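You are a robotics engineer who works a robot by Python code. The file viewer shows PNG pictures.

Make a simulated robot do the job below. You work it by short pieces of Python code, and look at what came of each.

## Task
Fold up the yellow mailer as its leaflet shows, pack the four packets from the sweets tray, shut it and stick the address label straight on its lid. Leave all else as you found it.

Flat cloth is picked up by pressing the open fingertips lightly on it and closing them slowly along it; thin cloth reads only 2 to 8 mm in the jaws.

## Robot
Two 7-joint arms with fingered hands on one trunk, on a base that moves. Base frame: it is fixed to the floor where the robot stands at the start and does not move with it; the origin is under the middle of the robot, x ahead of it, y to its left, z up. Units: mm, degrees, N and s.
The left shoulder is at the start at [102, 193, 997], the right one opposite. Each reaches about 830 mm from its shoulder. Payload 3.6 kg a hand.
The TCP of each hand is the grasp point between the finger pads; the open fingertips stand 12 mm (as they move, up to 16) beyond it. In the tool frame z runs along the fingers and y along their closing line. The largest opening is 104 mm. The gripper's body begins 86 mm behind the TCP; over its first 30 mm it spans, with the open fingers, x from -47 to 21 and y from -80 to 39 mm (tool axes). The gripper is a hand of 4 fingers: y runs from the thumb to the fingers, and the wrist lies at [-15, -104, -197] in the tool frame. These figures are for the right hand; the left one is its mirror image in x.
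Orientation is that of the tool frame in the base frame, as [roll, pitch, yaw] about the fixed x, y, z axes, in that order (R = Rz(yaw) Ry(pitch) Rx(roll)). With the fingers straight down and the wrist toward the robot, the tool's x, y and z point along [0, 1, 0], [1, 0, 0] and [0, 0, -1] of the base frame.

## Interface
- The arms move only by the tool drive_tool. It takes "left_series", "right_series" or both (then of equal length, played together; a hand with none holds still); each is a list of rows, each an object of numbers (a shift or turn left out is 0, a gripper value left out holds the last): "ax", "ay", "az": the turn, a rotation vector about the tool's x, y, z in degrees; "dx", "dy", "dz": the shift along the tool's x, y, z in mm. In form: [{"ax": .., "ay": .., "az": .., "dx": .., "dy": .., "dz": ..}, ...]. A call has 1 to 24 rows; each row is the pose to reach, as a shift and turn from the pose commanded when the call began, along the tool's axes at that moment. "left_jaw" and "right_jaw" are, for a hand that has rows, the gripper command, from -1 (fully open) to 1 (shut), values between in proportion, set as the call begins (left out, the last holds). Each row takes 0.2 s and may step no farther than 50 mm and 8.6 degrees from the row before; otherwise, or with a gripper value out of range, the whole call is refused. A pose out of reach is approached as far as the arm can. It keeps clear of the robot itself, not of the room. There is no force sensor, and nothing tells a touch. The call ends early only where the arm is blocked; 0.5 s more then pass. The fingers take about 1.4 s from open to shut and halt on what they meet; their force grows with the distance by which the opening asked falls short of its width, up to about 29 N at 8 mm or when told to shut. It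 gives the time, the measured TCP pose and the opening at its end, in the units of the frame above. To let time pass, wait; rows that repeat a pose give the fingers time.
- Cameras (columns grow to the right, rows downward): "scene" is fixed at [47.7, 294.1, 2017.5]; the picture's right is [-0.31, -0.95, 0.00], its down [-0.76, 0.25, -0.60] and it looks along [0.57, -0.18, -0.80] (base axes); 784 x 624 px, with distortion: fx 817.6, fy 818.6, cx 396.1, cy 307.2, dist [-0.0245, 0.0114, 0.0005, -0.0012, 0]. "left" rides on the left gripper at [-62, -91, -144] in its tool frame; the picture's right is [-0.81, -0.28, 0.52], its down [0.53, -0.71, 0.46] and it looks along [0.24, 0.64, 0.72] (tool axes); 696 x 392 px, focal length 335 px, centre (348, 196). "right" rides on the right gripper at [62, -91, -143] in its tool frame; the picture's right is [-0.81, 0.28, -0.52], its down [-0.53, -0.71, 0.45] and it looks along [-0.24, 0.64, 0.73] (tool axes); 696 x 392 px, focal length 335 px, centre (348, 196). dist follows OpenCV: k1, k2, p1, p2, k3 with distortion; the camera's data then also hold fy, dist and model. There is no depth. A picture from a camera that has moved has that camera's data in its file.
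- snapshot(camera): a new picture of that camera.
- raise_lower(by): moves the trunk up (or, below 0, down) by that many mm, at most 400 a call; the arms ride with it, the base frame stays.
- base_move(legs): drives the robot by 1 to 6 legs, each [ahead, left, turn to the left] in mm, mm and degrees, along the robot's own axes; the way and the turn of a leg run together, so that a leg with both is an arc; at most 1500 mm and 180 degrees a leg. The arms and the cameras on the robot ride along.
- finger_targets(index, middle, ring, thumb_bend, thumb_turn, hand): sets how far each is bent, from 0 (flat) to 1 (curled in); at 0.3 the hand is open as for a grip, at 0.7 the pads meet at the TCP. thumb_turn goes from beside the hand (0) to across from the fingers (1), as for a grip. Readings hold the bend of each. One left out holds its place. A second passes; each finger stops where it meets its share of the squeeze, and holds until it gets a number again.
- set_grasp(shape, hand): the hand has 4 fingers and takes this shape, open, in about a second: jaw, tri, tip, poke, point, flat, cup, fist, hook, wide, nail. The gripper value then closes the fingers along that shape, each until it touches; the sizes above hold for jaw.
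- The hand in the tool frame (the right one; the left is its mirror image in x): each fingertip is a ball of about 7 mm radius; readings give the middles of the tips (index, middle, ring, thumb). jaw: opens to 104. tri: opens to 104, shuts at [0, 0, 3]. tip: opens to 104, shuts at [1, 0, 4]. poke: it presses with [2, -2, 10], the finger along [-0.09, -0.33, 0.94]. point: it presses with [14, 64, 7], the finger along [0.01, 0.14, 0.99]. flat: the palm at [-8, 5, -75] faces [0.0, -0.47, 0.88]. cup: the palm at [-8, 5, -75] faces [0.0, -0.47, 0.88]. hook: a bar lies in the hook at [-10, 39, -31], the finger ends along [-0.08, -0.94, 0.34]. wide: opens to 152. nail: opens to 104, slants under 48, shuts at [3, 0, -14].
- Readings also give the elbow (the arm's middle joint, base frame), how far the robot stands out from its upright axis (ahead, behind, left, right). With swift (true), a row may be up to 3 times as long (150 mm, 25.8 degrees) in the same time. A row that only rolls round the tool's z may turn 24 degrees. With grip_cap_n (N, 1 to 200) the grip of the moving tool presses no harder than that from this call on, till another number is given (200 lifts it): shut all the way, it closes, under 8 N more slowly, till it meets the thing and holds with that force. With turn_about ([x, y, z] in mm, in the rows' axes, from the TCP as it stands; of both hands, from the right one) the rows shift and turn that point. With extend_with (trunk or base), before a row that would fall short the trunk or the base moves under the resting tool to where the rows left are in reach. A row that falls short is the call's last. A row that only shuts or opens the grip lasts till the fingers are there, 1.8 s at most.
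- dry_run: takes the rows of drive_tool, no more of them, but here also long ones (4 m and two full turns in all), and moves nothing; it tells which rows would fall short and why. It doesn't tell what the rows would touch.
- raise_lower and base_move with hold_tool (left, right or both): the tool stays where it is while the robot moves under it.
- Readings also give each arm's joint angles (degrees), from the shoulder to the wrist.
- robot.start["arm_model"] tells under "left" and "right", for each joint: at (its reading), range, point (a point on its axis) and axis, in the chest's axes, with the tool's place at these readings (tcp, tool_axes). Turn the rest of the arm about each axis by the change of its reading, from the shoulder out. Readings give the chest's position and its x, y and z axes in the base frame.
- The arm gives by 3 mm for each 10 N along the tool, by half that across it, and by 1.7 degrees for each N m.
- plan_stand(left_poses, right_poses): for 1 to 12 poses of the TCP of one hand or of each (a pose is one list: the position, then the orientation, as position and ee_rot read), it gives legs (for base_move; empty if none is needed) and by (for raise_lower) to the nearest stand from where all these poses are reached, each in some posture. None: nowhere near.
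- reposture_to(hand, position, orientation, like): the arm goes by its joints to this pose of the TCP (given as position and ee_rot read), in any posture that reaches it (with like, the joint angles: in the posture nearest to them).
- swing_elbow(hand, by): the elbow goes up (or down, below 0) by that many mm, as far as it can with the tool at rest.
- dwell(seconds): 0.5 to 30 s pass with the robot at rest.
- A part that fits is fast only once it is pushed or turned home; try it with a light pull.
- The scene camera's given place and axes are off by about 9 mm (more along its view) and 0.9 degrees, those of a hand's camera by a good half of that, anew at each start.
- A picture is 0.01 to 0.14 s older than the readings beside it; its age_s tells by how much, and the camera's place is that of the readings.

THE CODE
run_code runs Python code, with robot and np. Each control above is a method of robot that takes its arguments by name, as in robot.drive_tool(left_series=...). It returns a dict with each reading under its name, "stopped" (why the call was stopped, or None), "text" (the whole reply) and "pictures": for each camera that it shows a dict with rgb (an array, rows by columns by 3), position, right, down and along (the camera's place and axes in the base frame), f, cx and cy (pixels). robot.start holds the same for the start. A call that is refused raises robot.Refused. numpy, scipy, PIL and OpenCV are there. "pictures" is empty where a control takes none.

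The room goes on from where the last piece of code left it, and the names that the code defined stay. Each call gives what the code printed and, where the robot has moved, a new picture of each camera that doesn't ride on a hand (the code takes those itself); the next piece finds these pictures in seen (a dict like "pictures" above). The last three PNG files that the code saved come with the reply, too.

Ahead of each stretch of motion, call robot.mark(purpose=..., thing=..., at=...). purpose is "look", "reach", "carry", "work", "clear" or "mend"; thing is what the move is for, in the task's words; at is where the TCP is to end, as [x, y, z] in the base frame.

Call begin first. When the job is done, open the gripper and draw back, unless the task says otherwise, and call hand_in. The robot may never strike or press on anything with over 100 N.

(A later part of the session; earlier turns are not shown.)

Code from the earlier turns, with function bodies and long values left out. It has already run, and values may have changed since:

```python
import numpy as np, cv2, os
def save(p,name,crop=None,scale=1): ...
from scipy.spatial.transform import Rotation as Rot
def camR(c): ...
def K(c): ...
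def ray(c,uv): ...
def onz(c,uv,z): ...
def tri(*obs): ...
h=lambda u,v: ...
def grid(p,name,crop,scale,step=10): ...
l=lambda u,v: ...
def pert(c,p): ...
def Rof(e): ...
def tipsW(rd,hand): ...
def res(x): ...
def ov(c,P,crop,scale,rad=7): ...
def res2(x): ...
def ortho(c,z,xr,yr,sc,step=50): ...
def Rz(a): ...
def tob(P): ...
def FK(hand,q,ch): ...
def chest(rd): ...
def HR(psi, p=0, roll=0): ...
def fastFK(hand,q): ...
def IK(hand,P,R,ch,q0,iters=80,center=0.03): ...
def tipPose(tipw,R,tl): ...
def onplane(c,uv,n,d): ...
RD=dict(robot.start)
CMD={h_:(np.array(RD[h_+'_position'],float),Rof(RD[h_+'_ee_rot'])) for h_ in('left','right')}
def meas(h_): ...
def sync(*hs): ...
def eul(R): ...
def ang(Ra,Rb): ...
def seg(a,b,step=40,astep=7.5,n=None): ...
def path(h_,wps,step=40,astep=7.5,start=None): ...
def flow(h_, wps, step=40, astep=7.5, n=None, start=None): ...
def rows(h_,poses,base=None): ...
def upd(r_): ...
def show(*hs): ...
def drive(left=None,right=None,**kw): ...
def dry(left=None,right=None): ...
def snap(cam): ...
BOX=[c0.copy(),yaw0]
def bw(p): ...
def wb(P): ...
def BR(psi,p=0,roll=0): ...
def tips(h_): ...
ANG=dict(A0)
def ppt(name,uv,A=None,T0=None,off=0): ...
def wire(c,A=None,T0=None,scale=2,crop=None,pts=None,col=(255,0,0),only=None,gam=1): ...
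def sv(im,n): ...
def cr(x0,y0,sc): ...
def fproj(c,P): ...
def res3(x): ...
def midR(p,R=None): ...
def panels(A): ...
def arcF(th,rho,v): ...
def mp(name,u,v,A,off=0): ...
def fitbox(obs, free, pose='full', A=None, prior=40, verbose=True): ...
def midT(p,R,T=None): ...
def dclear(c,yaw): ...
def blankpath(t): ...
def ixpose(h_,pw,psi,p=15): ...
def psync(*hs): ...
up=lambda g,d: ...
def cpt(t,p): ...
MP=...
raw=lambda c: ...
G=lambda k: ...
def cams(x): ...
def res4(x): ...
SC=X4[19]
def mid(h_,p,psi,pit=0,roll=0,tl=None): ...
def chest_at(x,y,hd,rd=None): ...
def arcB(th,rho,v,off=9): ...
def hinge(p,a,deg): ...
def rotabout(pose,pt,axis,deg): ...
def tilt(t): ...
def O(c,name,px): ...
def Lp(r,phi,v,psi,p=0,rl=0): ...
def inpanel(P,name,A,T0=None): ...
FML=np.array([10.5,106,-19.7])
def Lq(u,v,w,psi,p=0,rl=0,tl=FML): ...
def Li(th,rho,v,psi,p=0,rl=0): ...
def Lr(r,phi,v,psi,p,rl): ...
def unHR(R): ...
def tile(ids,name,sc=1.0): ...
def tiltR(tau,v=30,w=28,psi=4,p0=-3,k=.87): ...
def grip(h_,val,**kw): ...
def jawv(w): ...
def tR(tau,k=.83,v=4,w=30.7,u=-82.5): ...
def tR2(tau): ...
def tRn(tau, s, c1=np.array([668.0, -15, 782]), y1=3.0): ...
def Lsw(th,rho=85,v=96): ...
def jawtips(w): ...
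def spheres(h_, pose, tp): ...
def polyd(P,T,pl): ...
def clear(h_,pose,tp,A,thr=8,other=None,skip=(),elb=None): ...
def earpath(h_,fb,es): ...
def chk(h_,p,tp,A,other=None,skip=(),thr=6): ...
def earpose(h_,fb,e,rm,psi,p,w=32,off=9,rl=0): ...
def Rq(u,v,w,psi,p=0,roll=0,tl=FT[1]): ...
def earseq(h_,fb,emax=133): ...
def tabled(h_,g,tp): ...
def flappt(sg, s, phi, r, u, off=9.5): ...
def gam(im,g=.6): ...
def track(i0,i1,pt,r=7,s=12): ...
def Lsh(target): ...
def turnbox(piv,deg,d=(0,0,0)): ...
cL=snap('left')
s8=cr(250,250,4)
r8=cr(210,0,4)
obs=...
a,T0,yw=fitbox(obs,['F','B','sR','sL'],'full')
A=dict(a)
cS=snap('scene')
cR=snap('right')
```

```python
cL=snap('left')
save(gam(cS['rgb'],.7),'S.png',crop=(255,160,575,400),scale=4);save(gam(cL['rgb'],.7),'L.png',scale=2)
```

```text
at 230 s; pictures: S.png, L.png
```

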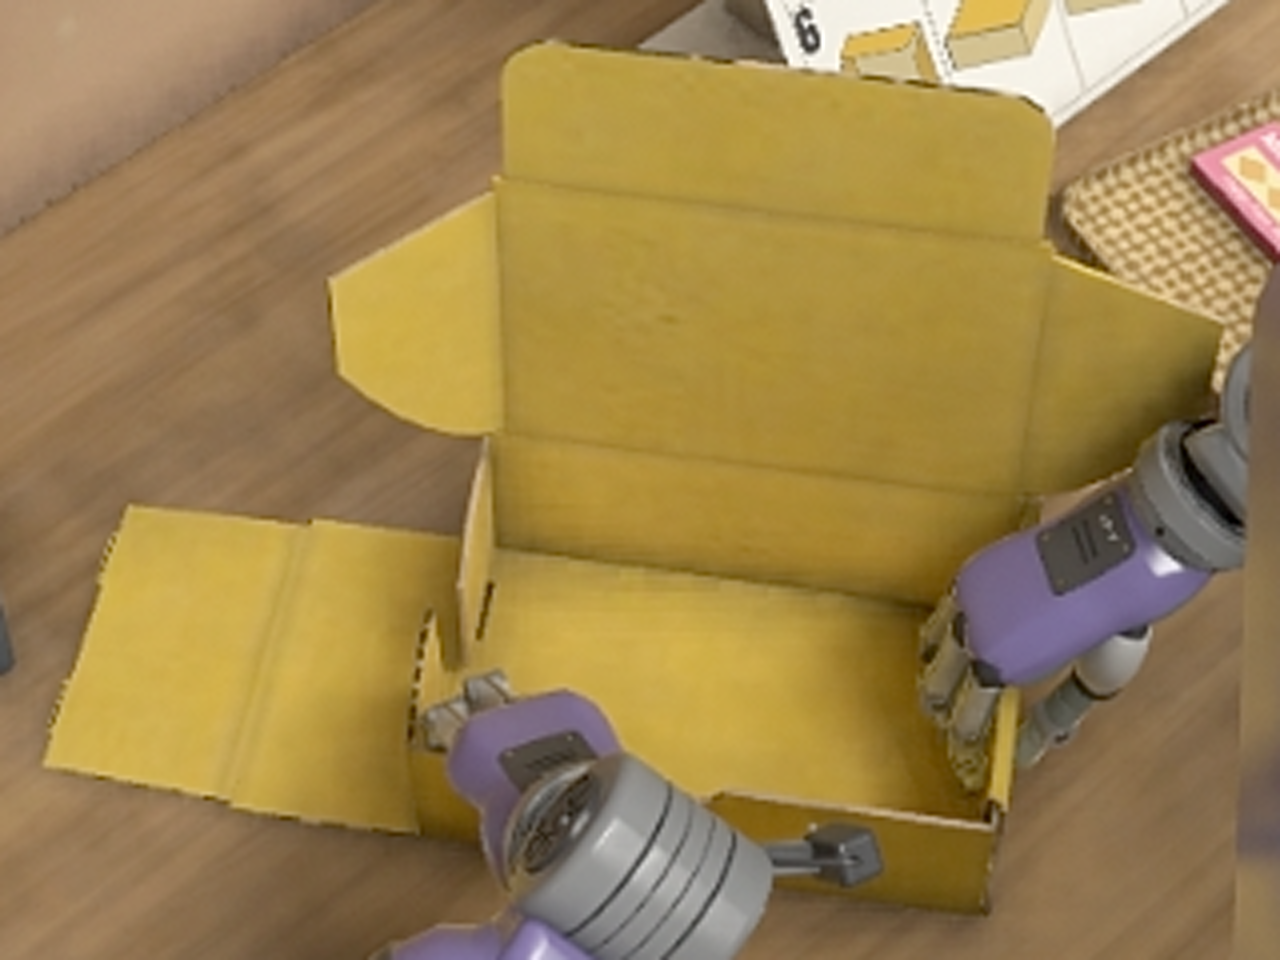

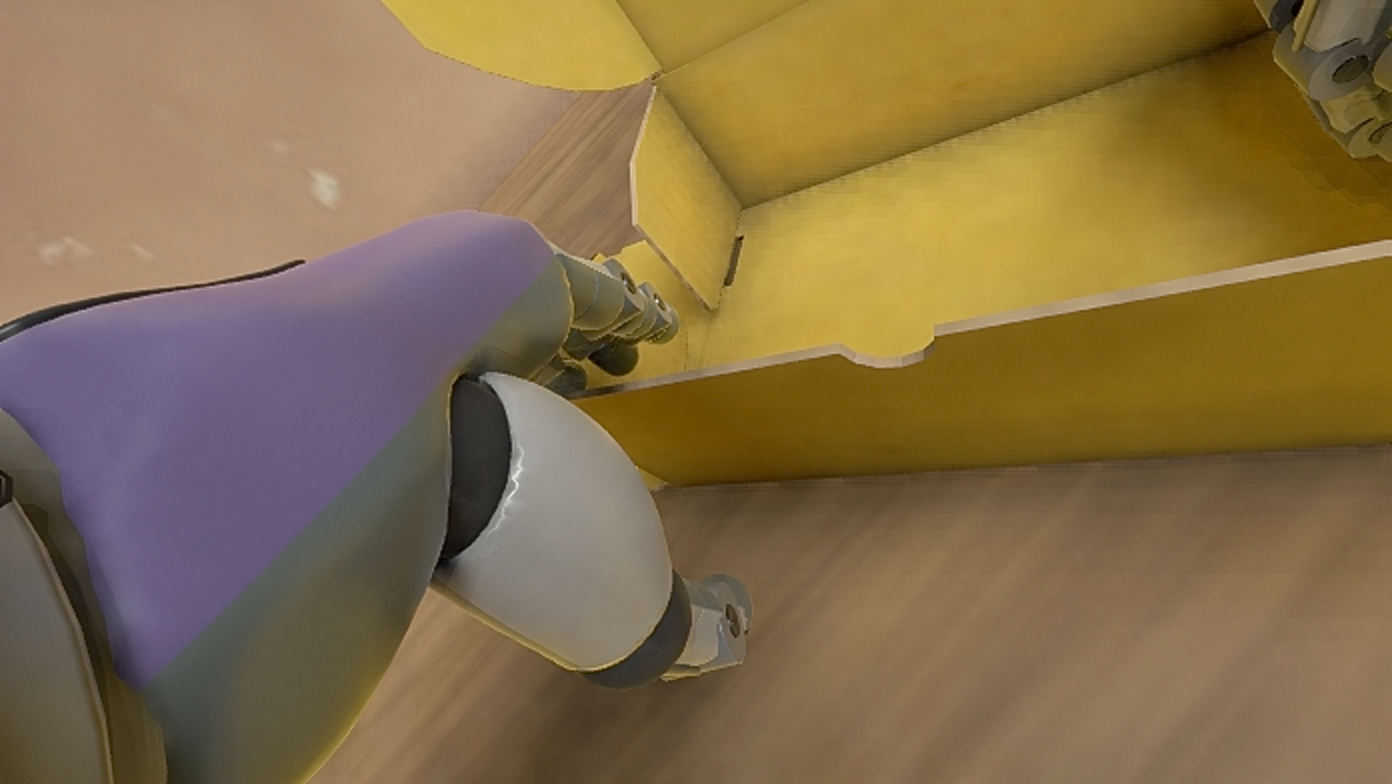

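```python
s8=cr(255,160,4)
ANG.update(p1R=90,p2R=90,sR=90,F=85,B=90)
turnbox([-9,-125,0],-21,(2,11,0))
obs=[(cS,'fL',(-77.5,293.5),s8(45,765)),(cS,'fL',(77.5,293.5),s8(129,505)),(cS,'sL',(81,206.5),s8(313,520)),(cS,'sL',(-81,206.5),s8(229,805)),(cS,'base',(-81.3,-124),s8(988,911)),(cS,'F',(-162,-122),s8(997,826)),(cS,'base',(-81.3,122.6),s8(418,831)),(cS,'base',(81.3,122),s8(495,547)),(cS,'F',(-162,-11),s8(720,795)),
 (cS,'lid',(315.5,114.5),s8(495,178)),(cS,'lid',(315.5,-114.5),s8(1051,242)),(cS,'wL',(283.5,186),s8(329,280)),(cS,'wL',(230.3,186),s8(338,373)),(cS,'wR',(283.5,-186),s8(1221,324)),(cS,'eFL',(-143.5,196.5),s8(431,611)),(cS,'eBL',(143.5,196.5),s8(459,590)),(cS,'eBL',(83.5,196.5),s8(462,665)),
 (cL,'base',(81.3,122),h(742,208)),(cL,'F',(-162,11),h(840,348)),(cL,'F',(-162,-11),h(935,330)),(cL,'B',(162.5,120),h(656,77)),(cL,'eBL',(143.5,196.5),h(634,225)),(cL,'eBL',(83.5,196.5),h(712,308)),(cL,'base',(-81.3,122.6),h(668,485)),
 (cR,'base',(-81.3,-124),h(500,306)),(cR,'F',(-162,-122),h(612,43)),(cR,'base',(81.3,-124),h(877,725)),(cR,'eFL',(-143.5,196.5),h(1037,117))]
a,T0,yw=fitbox(obs,['F','B','lid','sL','wL','wR','eFL','eBL'],'full')
sv(wire(cS,a,T0,scale=4,crop=(255,160,575,400)),'S.png');sv(wire(cR,a,T0,scale=2),'R.png')
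print((tips('right')-T0[0])@T0[1]);print((tips('left')-T0[0])@T0[1])
```

```text
pos [816.6 -26.  782.4] roll,pitch [-0.6  1. ] yaw -28.1 {'F': (83.7, 0.5), 'B': (89.6, 0.5), 'lid': (-1.2, 0.9), 'sL': (0.2, 0.9), 'wL': (33.2, 1.5), 'wR': (1.7, 2.1), 'eFL': (87.1, 1.3), 'eBL': (91.7, 0.6)}
res [2.2 1.  0.7 0.2 1.2 0.8 0.6 2.  1.4 1.  0.7 0.6 0.7 0.  0.2 1.7 0.8 0.8 0.4 0.9 1.1 1.1 2.2 2.2 2.2 0.5 0.8 0.2]
[[ -19.2 -114.8   15.7]
 [   2.8 -114.5   13.5]
 [  22.  -114.9   22.8]
 [  -9.3 -134.    23.3]]
[[ -63.6   78.7   77.9]
 [ -70.6   96.3   73.4]
 [ -81.7  110.9   78.6]
 [-147.8   45.    61.9]]
at 230 s; pictures: S.png, R.png
```

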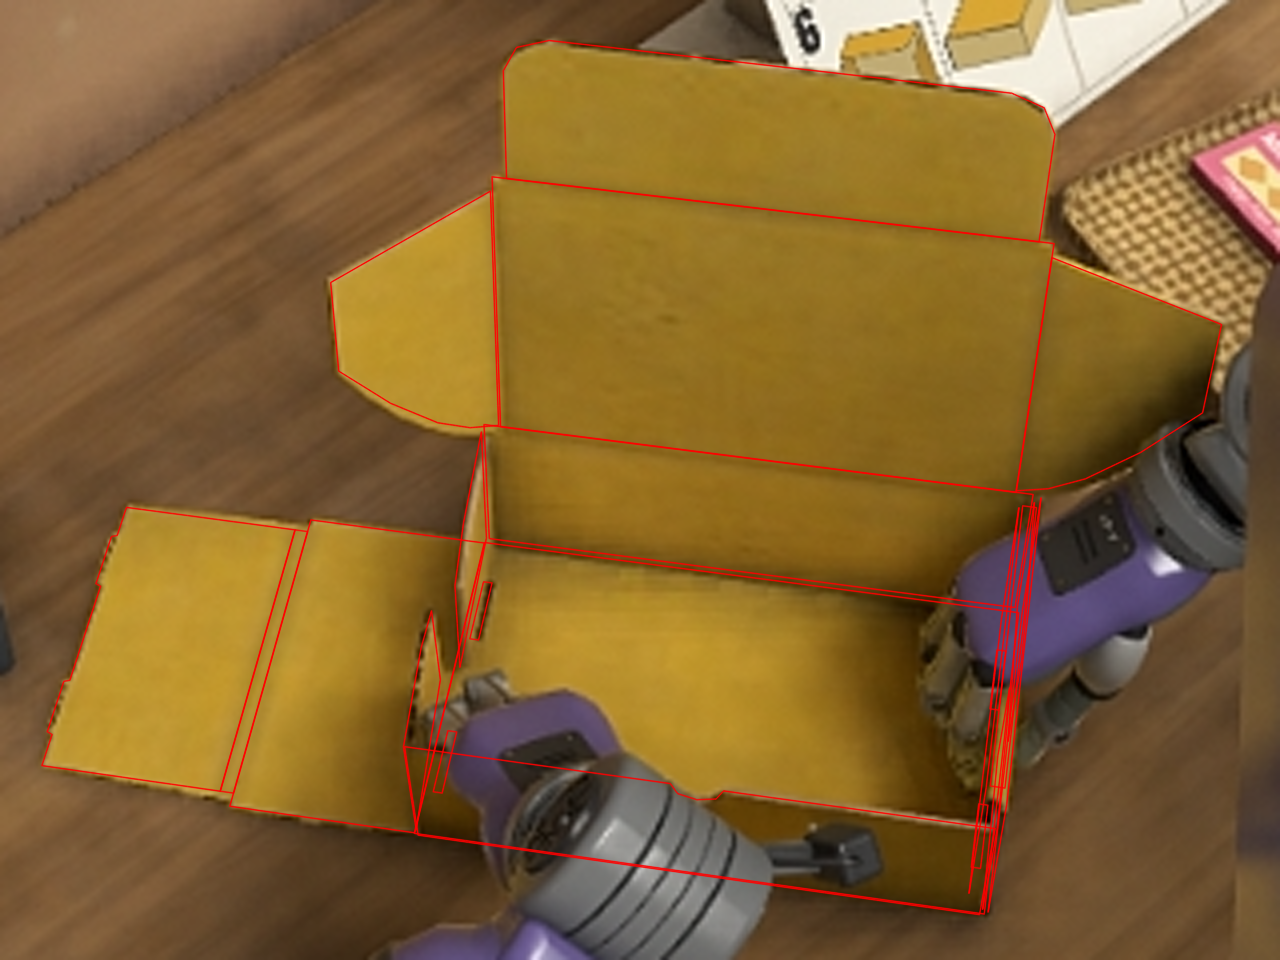

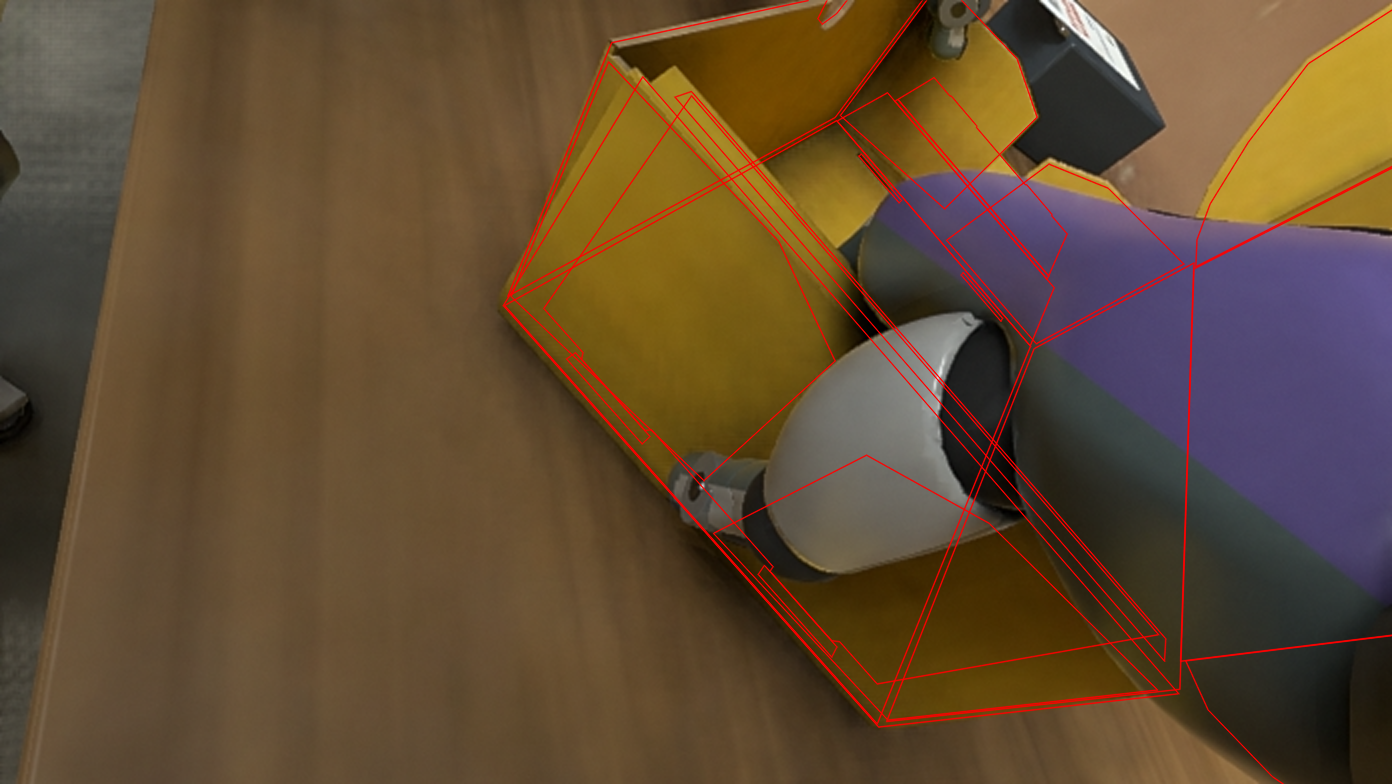

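```python
BOX[0]=np.array([816.6,-26.,782.]);BOX[1]=-28.1
ANG.update(F=85,B=89.6,lid=-1,wL=33,wR=1.5,eFL=87,eBL=92,sL=0)
B0=[BOX[0].copy(),BOX[1]];B1=[np.array([742.,-22,782]),6.0]
R0=CMD['right']
def boxT(B,tilt=0,lift=0):
    R=Rz(B[1]);piv=B[0]+R@np.array([0,-126.4,-2]);Q=Rot.from_rotvec(R[:,0]*np.radians(tilt)).as_matrix()
    return piv+Q@(B[0]-piv)+[0,0,lift],Q@R
def carried(pose,Ta,Tb):
    Q=Tb[1]@Ta[1].T;return Tb[0]+Q@(pose[0]-Ta[0]),Q@pose[1]
Ta=boxT(B0)
def Bmid(f): return [B0[0]+(B1[0]-B0[0])*f,B0[1]+(B1[1]-B0[1])*f]
fs=[.06,.18,.33,.5,.67,.82,.94,1];tl=[1,2,3,4,5.5,7,8.5,9.5]
pRc=[carried(R0,Ta,boxT(Bmid(f),t_,2.5)) for f,t_ in zip(fs,tl)]
print([round(ang(a[1],b[1]),1) for a,b in zip([R0]+pRc,pRc)],pRc[-1][0],unHR(pRc[-1][1]))
L0=CMD['left'];w1=(L0[0]+[-8,8,52],L0[1])
BOX[0],BOX[1]=B1[0].copy(),B1[1]
gH=Lq(0,335,32,-90,-11)
pL=flow('left',[w1,(np.array([690,215,935.]),HR(-28,0,0)),(np.array([690,370,890.]),HR(-68,-8,0)),gH],astep=8,step=42)
print(len(pL),gH[0])
pR=[R0]*(len(pL)-len(pRc))+pRc
dry(left=pL,right=pR)
tpn=np.array(RD['left_fingertips'])*[-1,1,1]
fs_=[0]*(len(pL)-len(pRc))+fs
for i,(g,f) in enumerate(zip(pL,fs_)):
    BOX[0],BOX[1]=Bmid(f);c=clear('left',g,tpn,ANG,thr=25)
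    if c: print(i,c)
BOX[0],BOX[1]=B0[0].copy(),B0[1]
print(FML)
```

```text
[np.float64(2.3), np.float64(4.2), np.float64(5.2), np.float64(5.9), np.float64(6.0), np.float64(5.3), np.float64(4.4), np.float64(2.3)] [ 753.9 -164.3  809.2] (np.float64(115.9), np.float64(8.9), np.float64(-3.2))
13 [685.3 417.3 814.9]
every row is in reach
left fingertips at the last pose, as now bent (base frame): [[687.0, 344.0, 808.0], [706.0, 343.0, 802.0], [723.0, 346.0, 809.0], [691.0, 434.0, 818.0]]
right fingertips at the last pose, as now bent (base frame): [[736.0, -141.0, 805.0], [758.0, -138.0, 804.0], [776.0, -138.0, 812.0], [748.0, -160.0, 810.0]]
[ 10.5 106.  -19.7]
at 230 s; pictures: scene
```

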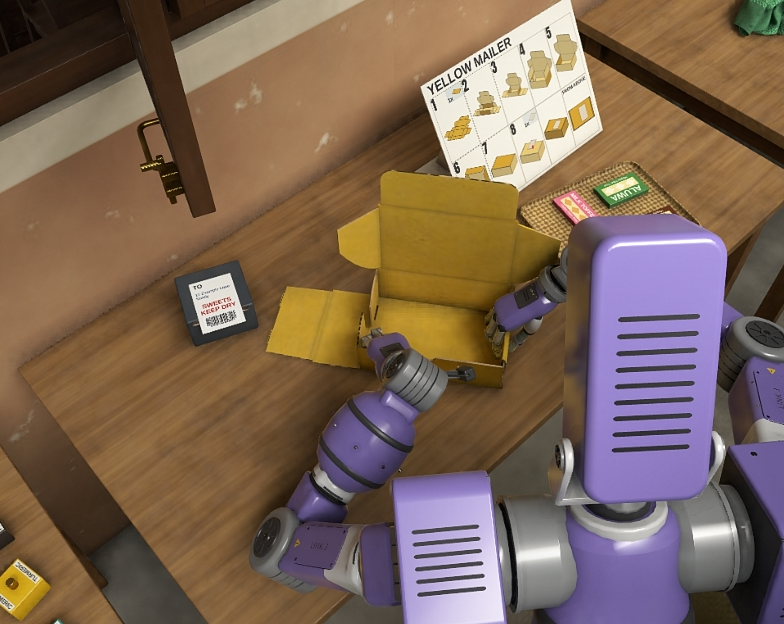

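```python
robot.mark(purpose='reach',thing='mailer left side flap',at=[float(x) for x in gH[0]])
drive(left=pL,right=pR)
upd(robot.finger_targets(hand='left',index=0,middle=0,ring=0))
show();print(RD['left_fingertips'],RD['right_fingertips'])
BOX[0],BOX[1]=B1[0].copy(),B1[1]
T1=boxT(B1,8,2.5)
cS=snap('scene');cL=snap('left');cR=snap('right')
sv(wire(cS,ANG,T1,scale=4,crop=(255,170,575,470)),'S.png');sv(wire(cL,ANG,T1,scale=2),'L.png');sv(wire(cR,ANG,T1,scale=2),'R.png')
```

```text
left pos [688.  418.8 816. ] dev [2.7 1.5 1.1] rotdev [-0.   0.2 -0.4] w 102.7 q [ 27.  66.  17.  78.  89. -96. -86.] elbow [ 411.  435. 1007.]
right pos [ 753.4 -164.5  808.4] dev [-0.5 -0.2 -0.8] rotdev [-0.4  0.   0.3] w 8.0 q [ 102.    8.  -71.   31.  111.  -94. -110.] elbow [ 532. -297. 1041.]
[[-12.2, 96.2, -24.9], [10.6, 105.9, -18.9], [32.4, 97.0, -23.2], [3.3, -17.9, 3.1]] [[7.3, 27.0, 7.0], [-13.5, 19.8, 9.5], [-31.5, 12.1, -0.3], [4.4, 5.6, -0.6]]
at 235 s; pictures: scene, S.png, L.png, R.png
```

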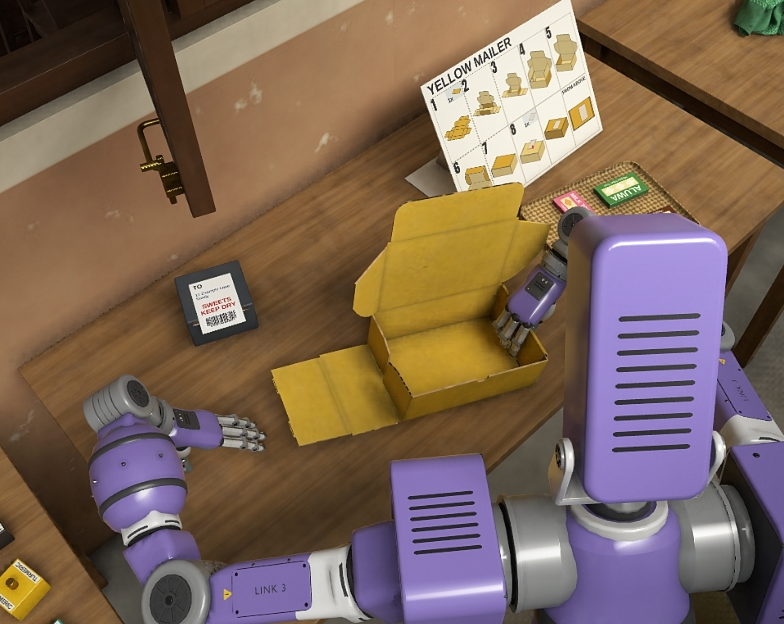

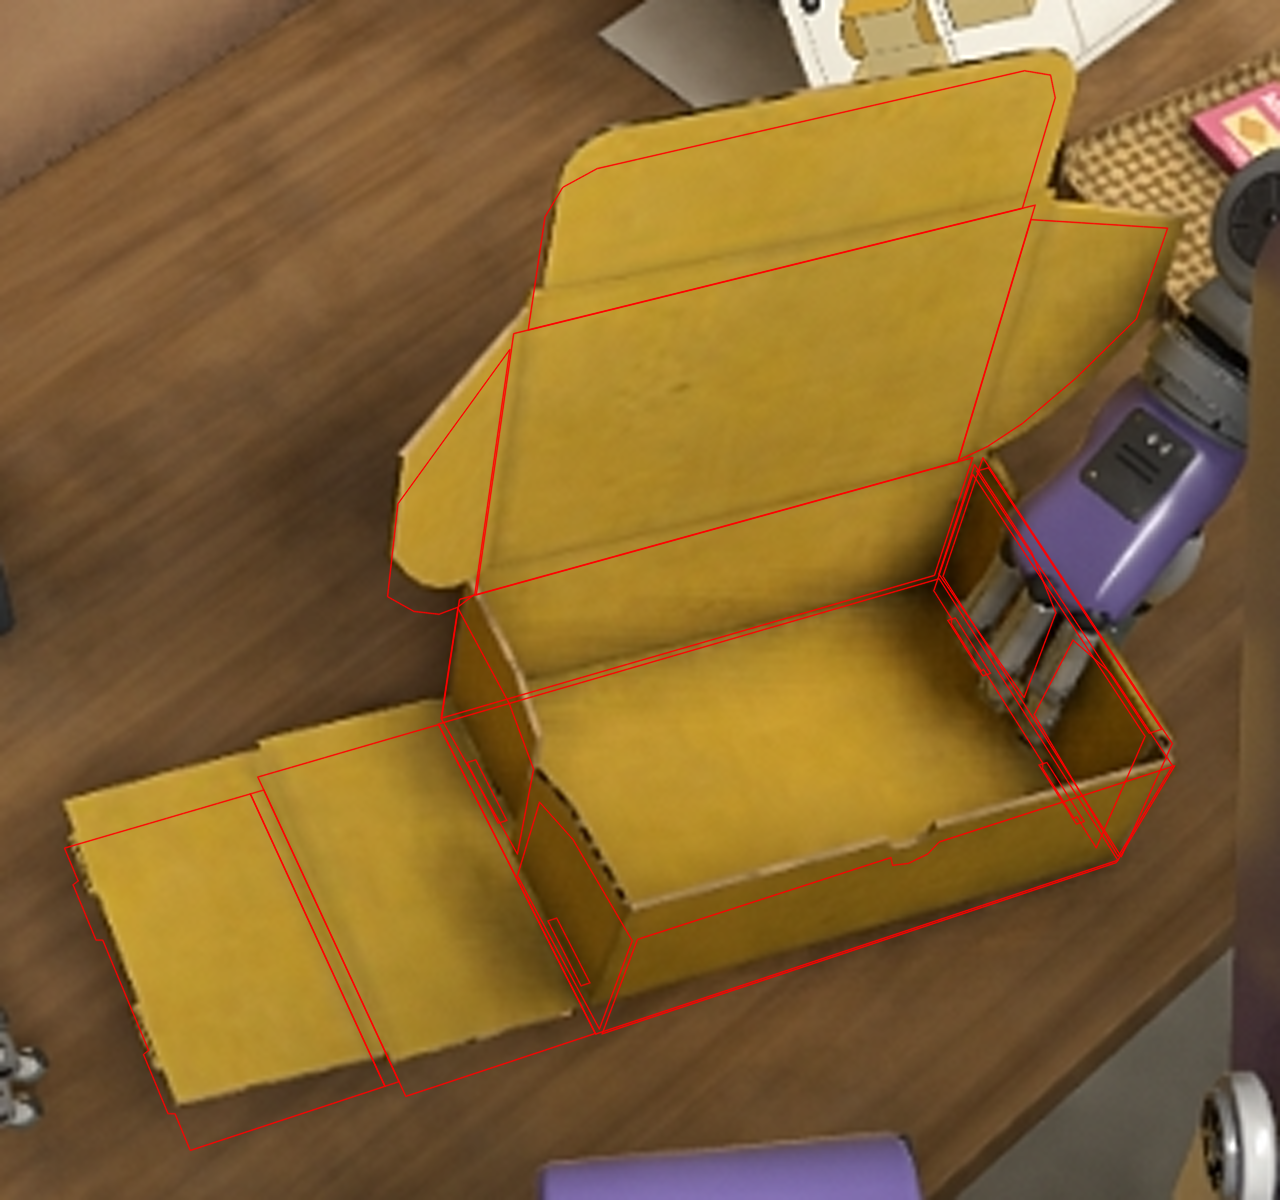

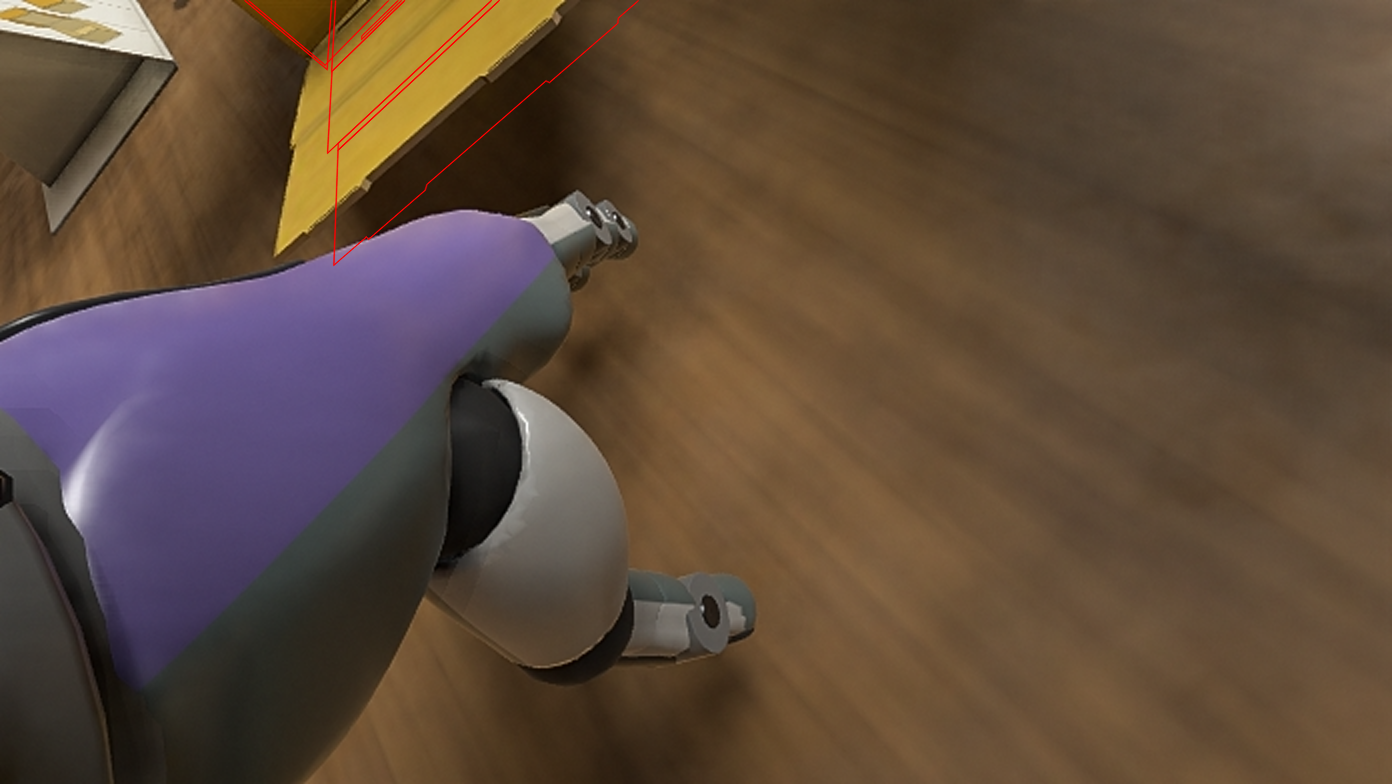

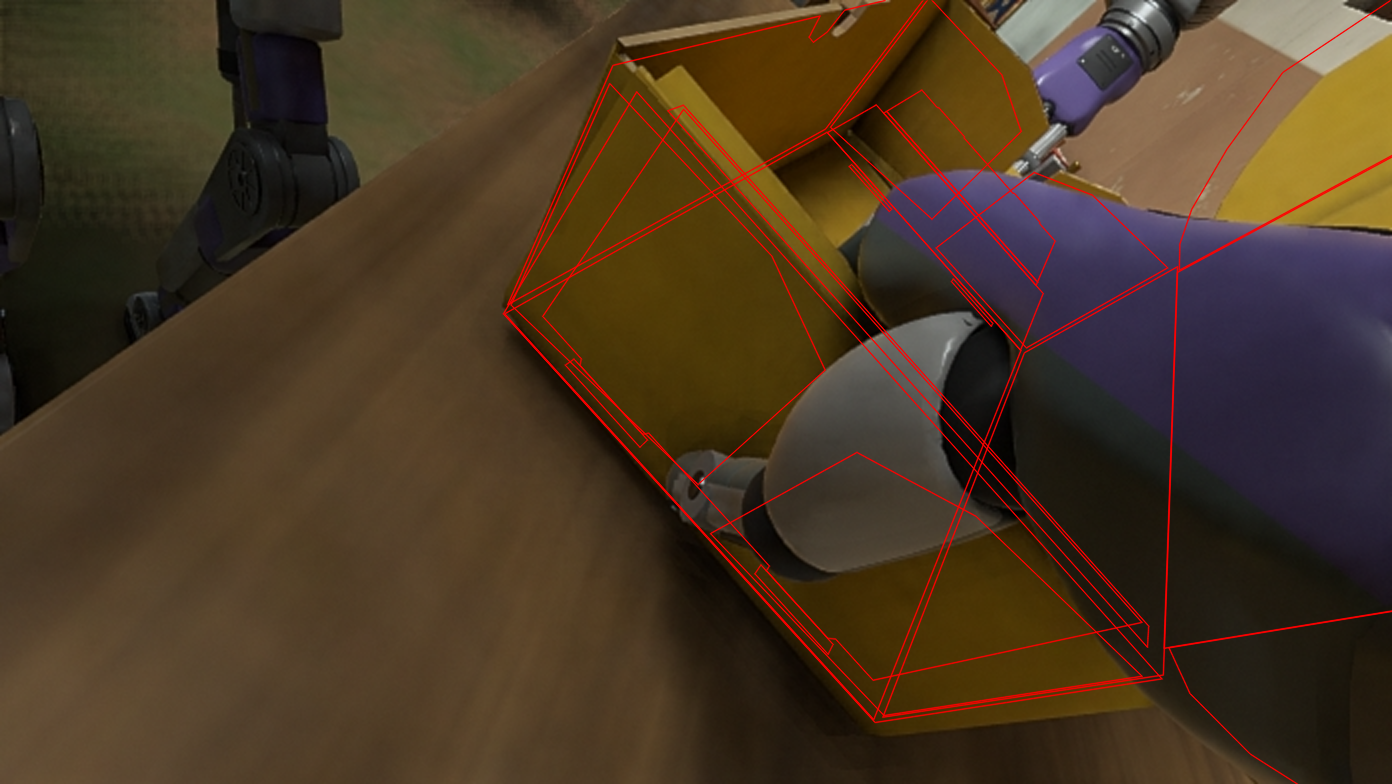

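```python
s8=cr(255,170,4)
obs=[(cS,'fL',(-77.5,293.5),s8(179,1104)),(cS,'fL',(77.5,293.5),s8(65,801)),(cS,'sL',(81,206.5),s8(258,742)),(cS,'sL',(-81,206.5),s8(392,1062)),(cS,'base',(-81.3,-124),s8(1118,860)),(cS,'F',(-162,-122),s8(1171,763)),(cS,'F',(-162,122),s8(633,908)),(cS,'base',(81.3,123),s8(444,697)),(cS,'F',(-162,-11),s8(934,825)),
 (cS,'lid',(315.5,114.5),s8(534,290)),(cS,'lid',(315.5,-114.5),s8(1056,190)),(cS,'wL',(283.5,186),s8(401,456)),
 (cL,'fL',(77.5,293.5),h(276,256)),(cL,'sL',(81,206.5),h(291,147)),(cL,'fL',(28,296),h(368,187)),(cL,'fL',(-28,296),h(490,80)),(cL,'fL',(-56,296),h(560,18)),
 (cR,'base',(-81.3,-124),h(503,305)),(cR,'F',(-162,-122),h(617,40)),(cR,'base',(81.3,-124),h(877,735))]
a,T0,yw=fitbox(obs,['F','B','sL','p1L'],'full')
for u in(-77,0,77): print(u,T0[0]+T0[1]@mp('fL',u/SC,293.5,a))
sv(wire(cS,a,T0,scale=4,crop=(255,170,575,470)),'S.png');sv(wire(cL,a,T0,scale=2),'L.png')
```

```text
pos [746.1 -27.1 808.1] roll,pitch [8.8 0.4] yaw 4.08 {'F': (84.6, 0.7), 'B': (88.9, 0.4), 'sL': (-0.0, 0.9), 'p1L': (0.4, 1.2)}
res [2.5 1.3 1.3 1.6 1.6 2.6 0.9 1.1 1.9 1.8 1.  1.4 4.7 0.7 0.6 0.6 1.1 2.6 1.2 1.6]
-77 [648.7 259.9 854.7]
0 [725.5 265.4 854.2]
77 [802.3 270.9 853.6]
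at 235 s; pictures: S.png, L.png
```

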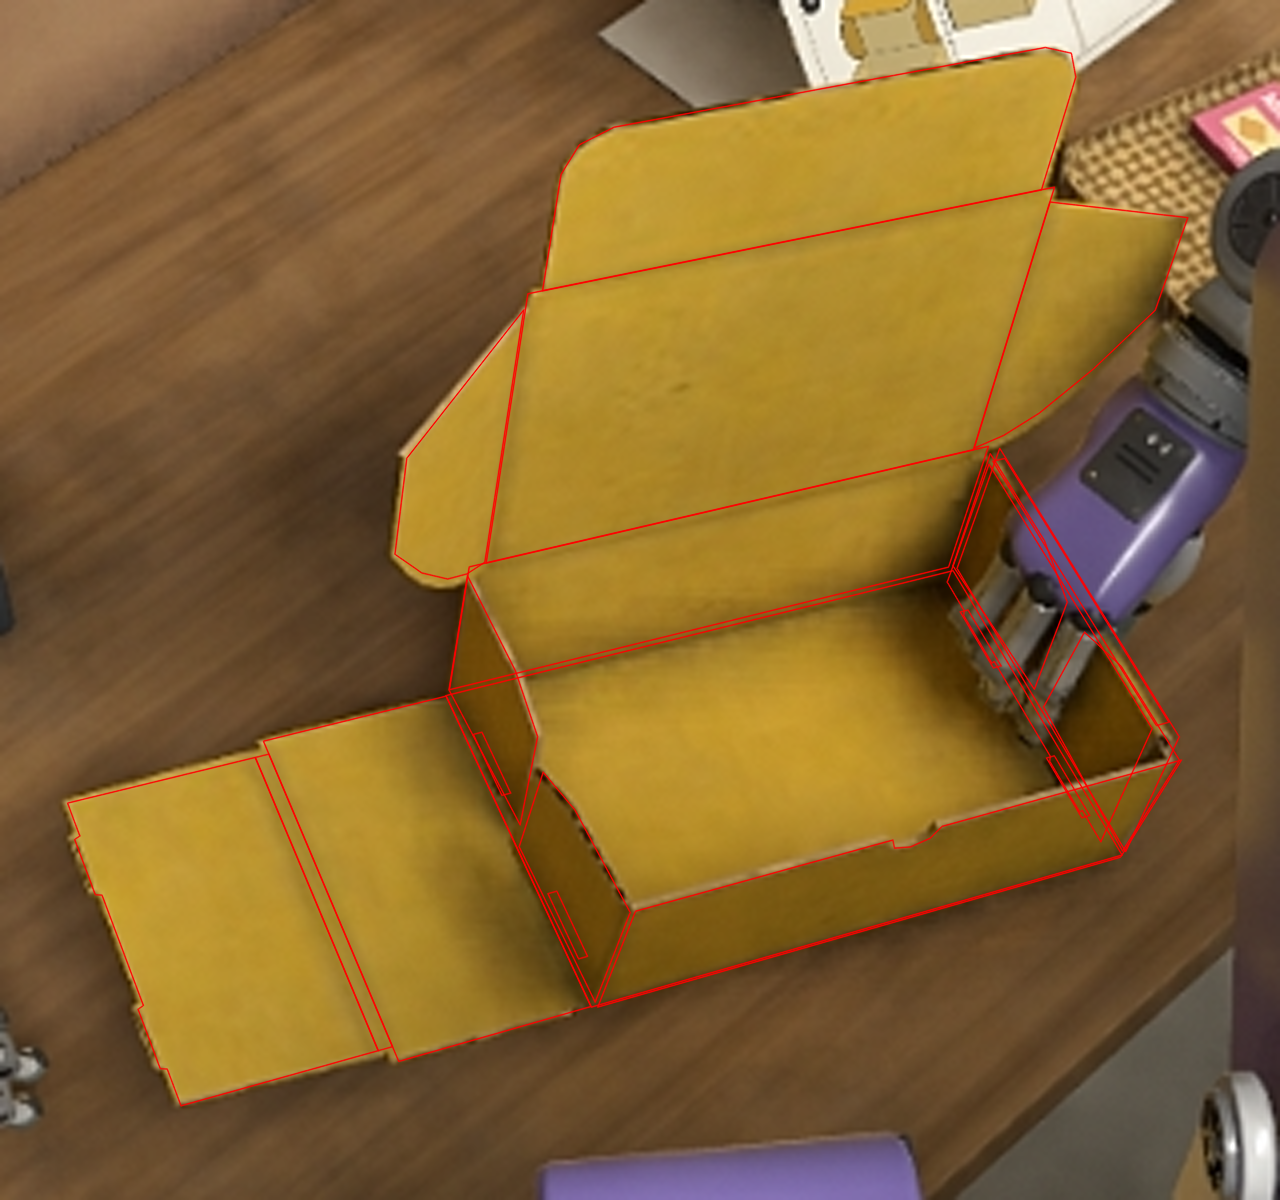

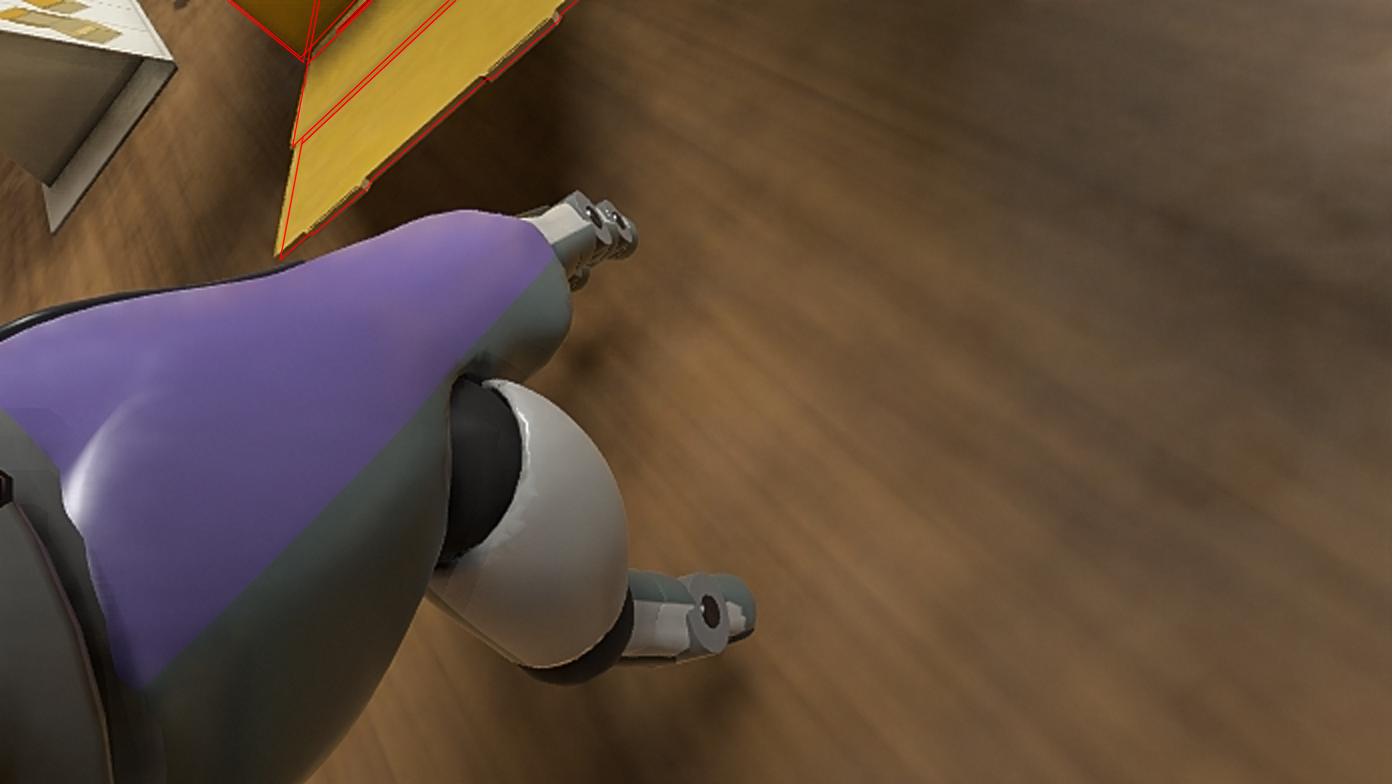

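```python
Rend=carried(R0,Ta,boxT(B1,0,0));pRd=[carried(R0,Ta,boxT(B1,t_,l_)) for t_,l_ in((7.5,2),(4.5,1),(1.5,0),(0,-.5))]
BOX[0]=np.array([746.,-26,782]);BOX[1]=4.1
g=Lq(-3,252,14,-90,-10)
psync('left')
pL=flow('left',[Lq(-2,300,16,-90,-10),g],step=32)
pR=[CMD['right']]*(len(pL)-1)+pRd
t=dry(left=pL,right=pR)
if 'every row' in t:
    robot.mark(purpose='reach',thing='mailer left side flap',at=[float(x) for x in g[0]])
    drive(left=pL,right=pR);show();print(wb(tips('left')),wb(tips('right')))
    A=dict(ANG);A.update(sL=13,p1L=4,p2L=4)
    cS=snap('scene');cL=snap('left')
    sv(wire(cS,A,scale=4,crop=(255,170,575,470)),'S.png');sv(wire(cL,A,scale=2),'L.png')
```

```text
every row is in reach
left fingertips at the last pose, as now bent (base frame): [[700.0, 231.0, 804.0], [723.0, 224.0, 796.0], [744.0, 234.0, 802.0], [707.0, 348.0, 796.0]]
right fingertips at the last pose, as now bent (base frame): [[735.0, -137.0, 801.0], [757.0, -135.0, 799.0], [776.0, -134.0, 808.0], [747.0, -155.0, 809.0]]
left pos [705.  331.4 794. ] dev [-1.8 -0.5 -1. ] rotdev [ 0.2  0.2 -0.4] w 113.3 q [ 35.  60.   6.  88.  86. -92. -76.] elbow [429. 417. 980.]
right pos [ 752.8 -159.6  808.4] dev [-0.6  0.1 -0.1] rotdev [ 0.1 -0.   0.4] w 8.2 q [ 103.    9.  -75.   40.  106.  -91. -101.] elbow [ 531. -300. 1045.]
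[[-28.2 260.4  19.5]
 [ -5.  250.7  12.8]
 [ 16.4 259.6  17.5]
 [ -9.5 387.5  11.7]] [[ -19.9 -109.7   18.8]
 [   2.4 -110.3   17. ]
 [  21.9 -110.8   26.8]
 [  -8.9 -130.2   27. ]]
at 237 s; pictures: scene, S.png, L.png
```

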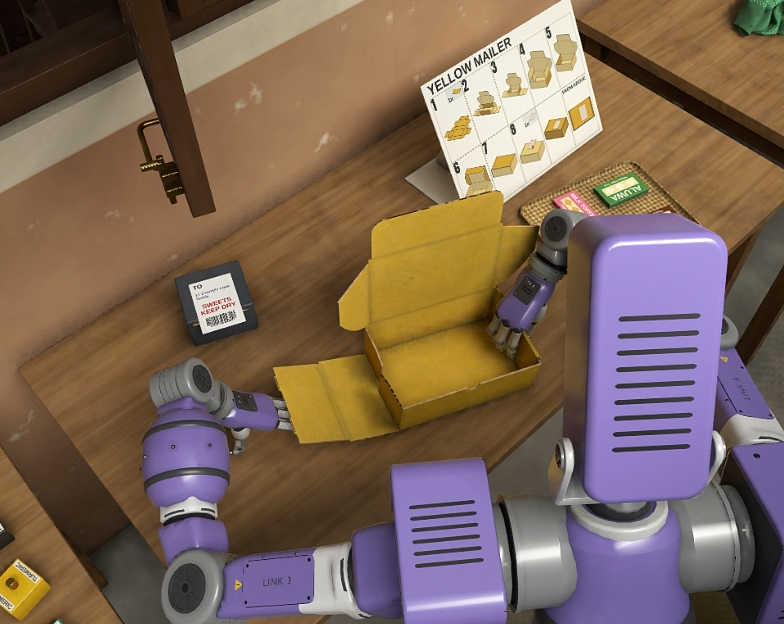

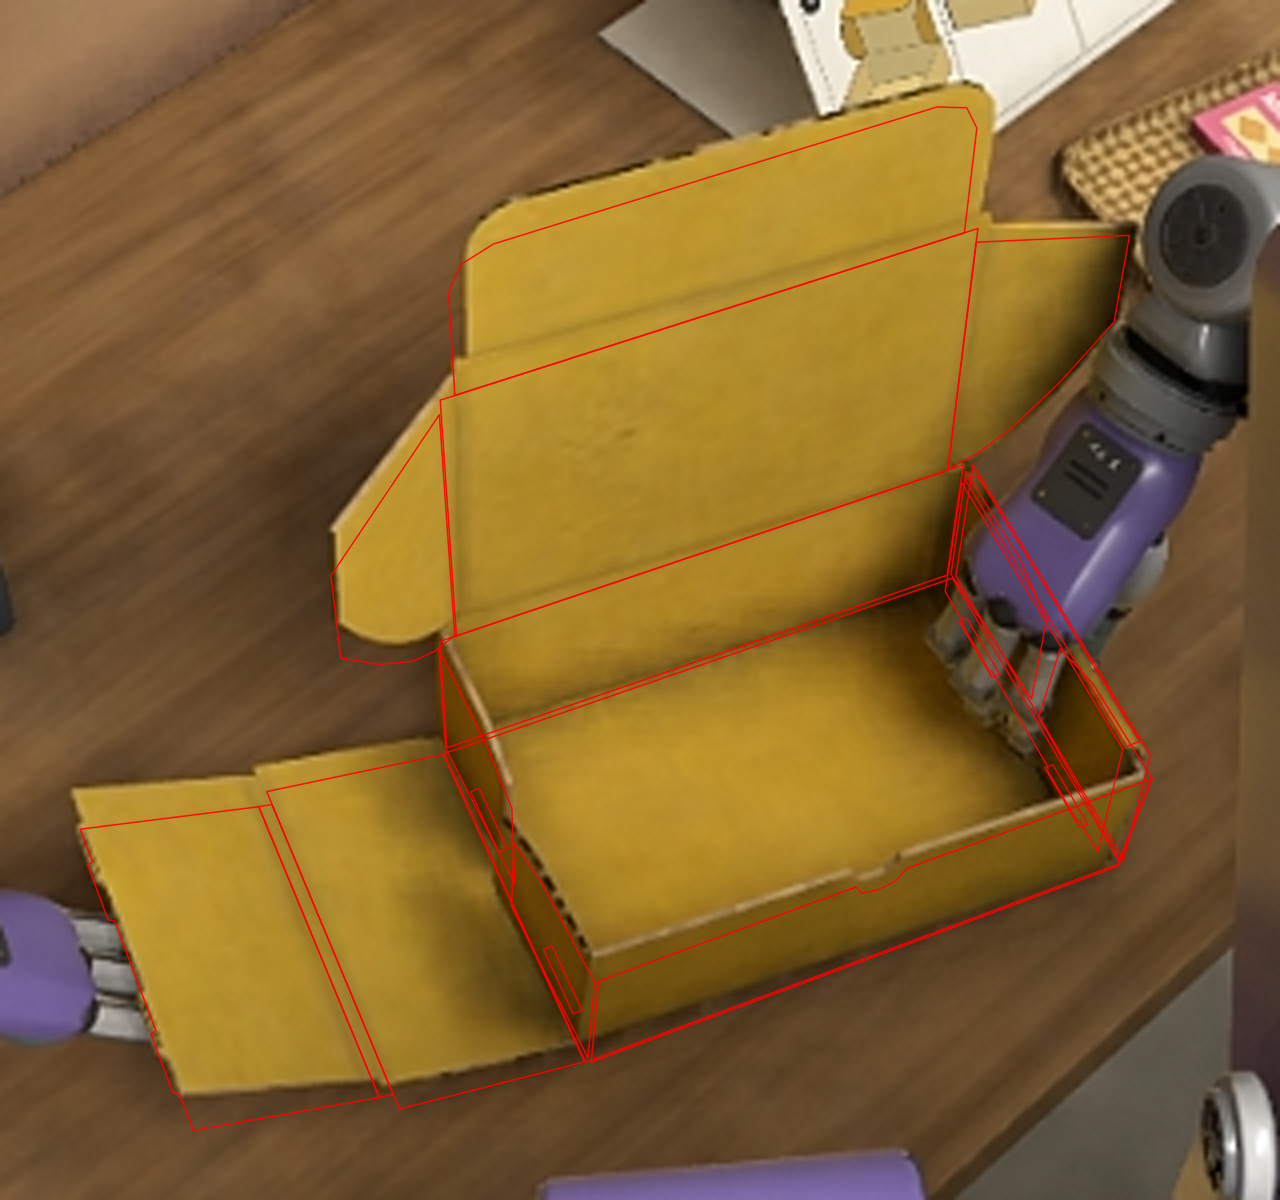

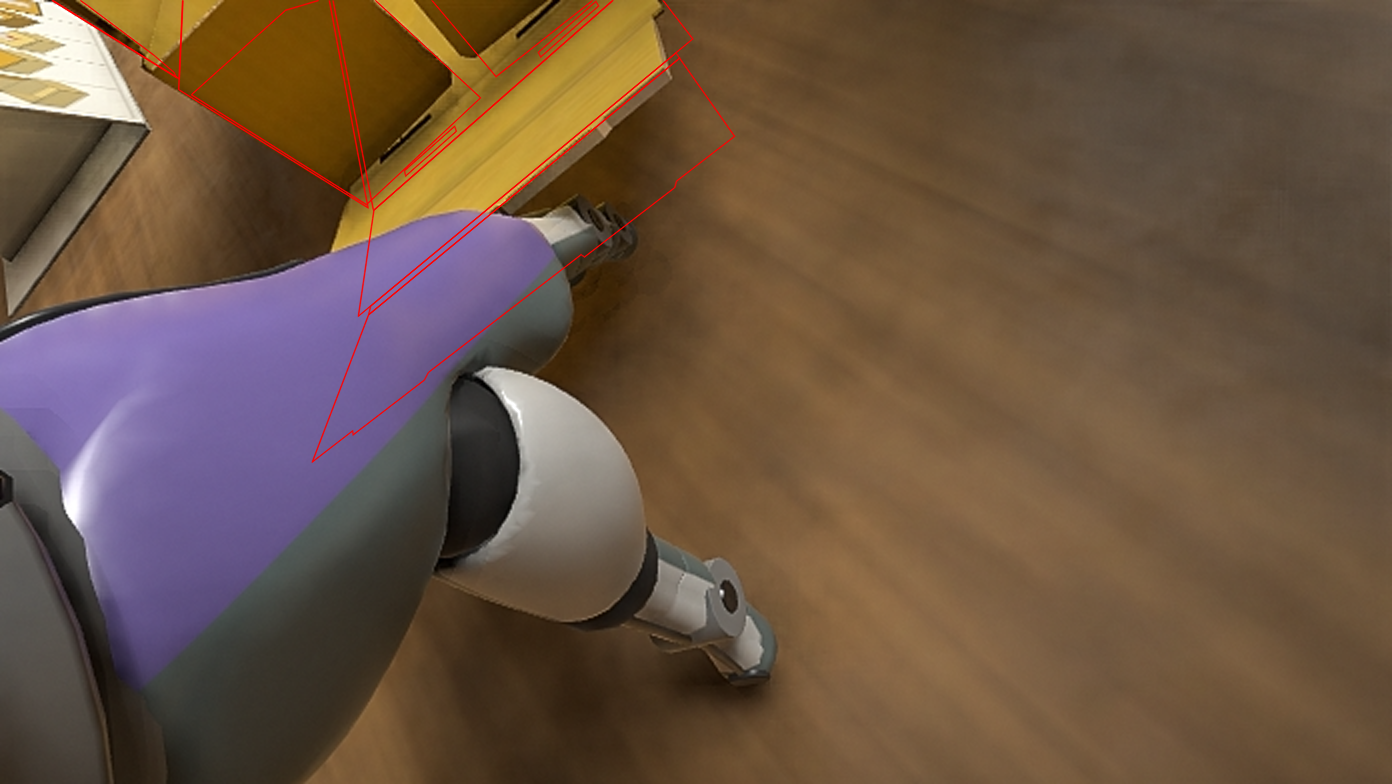

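```python
print(RD['left_fingertips'],RD['left_bend'])
BOX[0]=np.array([750.,-24.5,782]);BOX[1]=2.2
gR=(bw([-15,-46,88]),BR(90,0))
R_=CMD['right']
pR=flow('right',[(R_[0]+[0,0,4],R_[1]),(bw([-6,-122,72]),BR(110,0)),(bw([-10,-100,104]),BR(101,0)),(bw([-14,-62,104]),BR(93,0)),gR],step=30)
pR=[R_]+pR
t=dry(right=pR);chk('right',pR[3:],jawtips(88),ANG)
if 'every row' in t:
    robot.mark(purpose='reach',thing='mailer base, to hold it down',at=[float(x) for x in bw([-15,-46,10])])
    drive(right=pR,right_jaw=jawv(88));show()
    cS=snap('scene');cL=snap('left');cR=snap('right')
    sv(wire(cS,A,scale=4,crop=(255,170,575,470)),'S.png');sv(wire(cL,A,scale=2),'L.png');sv(wire(cR,A,scale=2),'R.png')
```

```text
[[-12.2, 96.2, -24.9], [11.1, 106.8, -20.1], [32.4, 97.0, -23.2], [5.6, -27.6, 5.3]] [0.0, 0.0, 0.01, 0.32, 1.0]
every row is in reach
right fingertips at the last pose, as now bent (base frame): [[728.0, -42.0, 862.0], [750.0, -50.0, 860.0], [767.0, -57.0, 869.0], [732.0, -64.0, 870.0]]
left pos [705.1 331.4 794.3] dev [-1.7 -0.5 -0.7] rotdev [ 0.2  0.1 -0.5] w 115.5 q [ 35.  60.   6.  88.  86. -92. -75.] elbow [426. 416. 981.]
right pos [736.2 -70.7 869.7] dev [-0.6  0.3 -0.3] rotdev [ 0.1 -0.2  0.3] w 86.7 q [106.  17. -77.  74. 103. -71. -55.] elbow [ 522. -344. 1054.]
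at 240 s; pictures: scene, S.png, L.png, R.png
```

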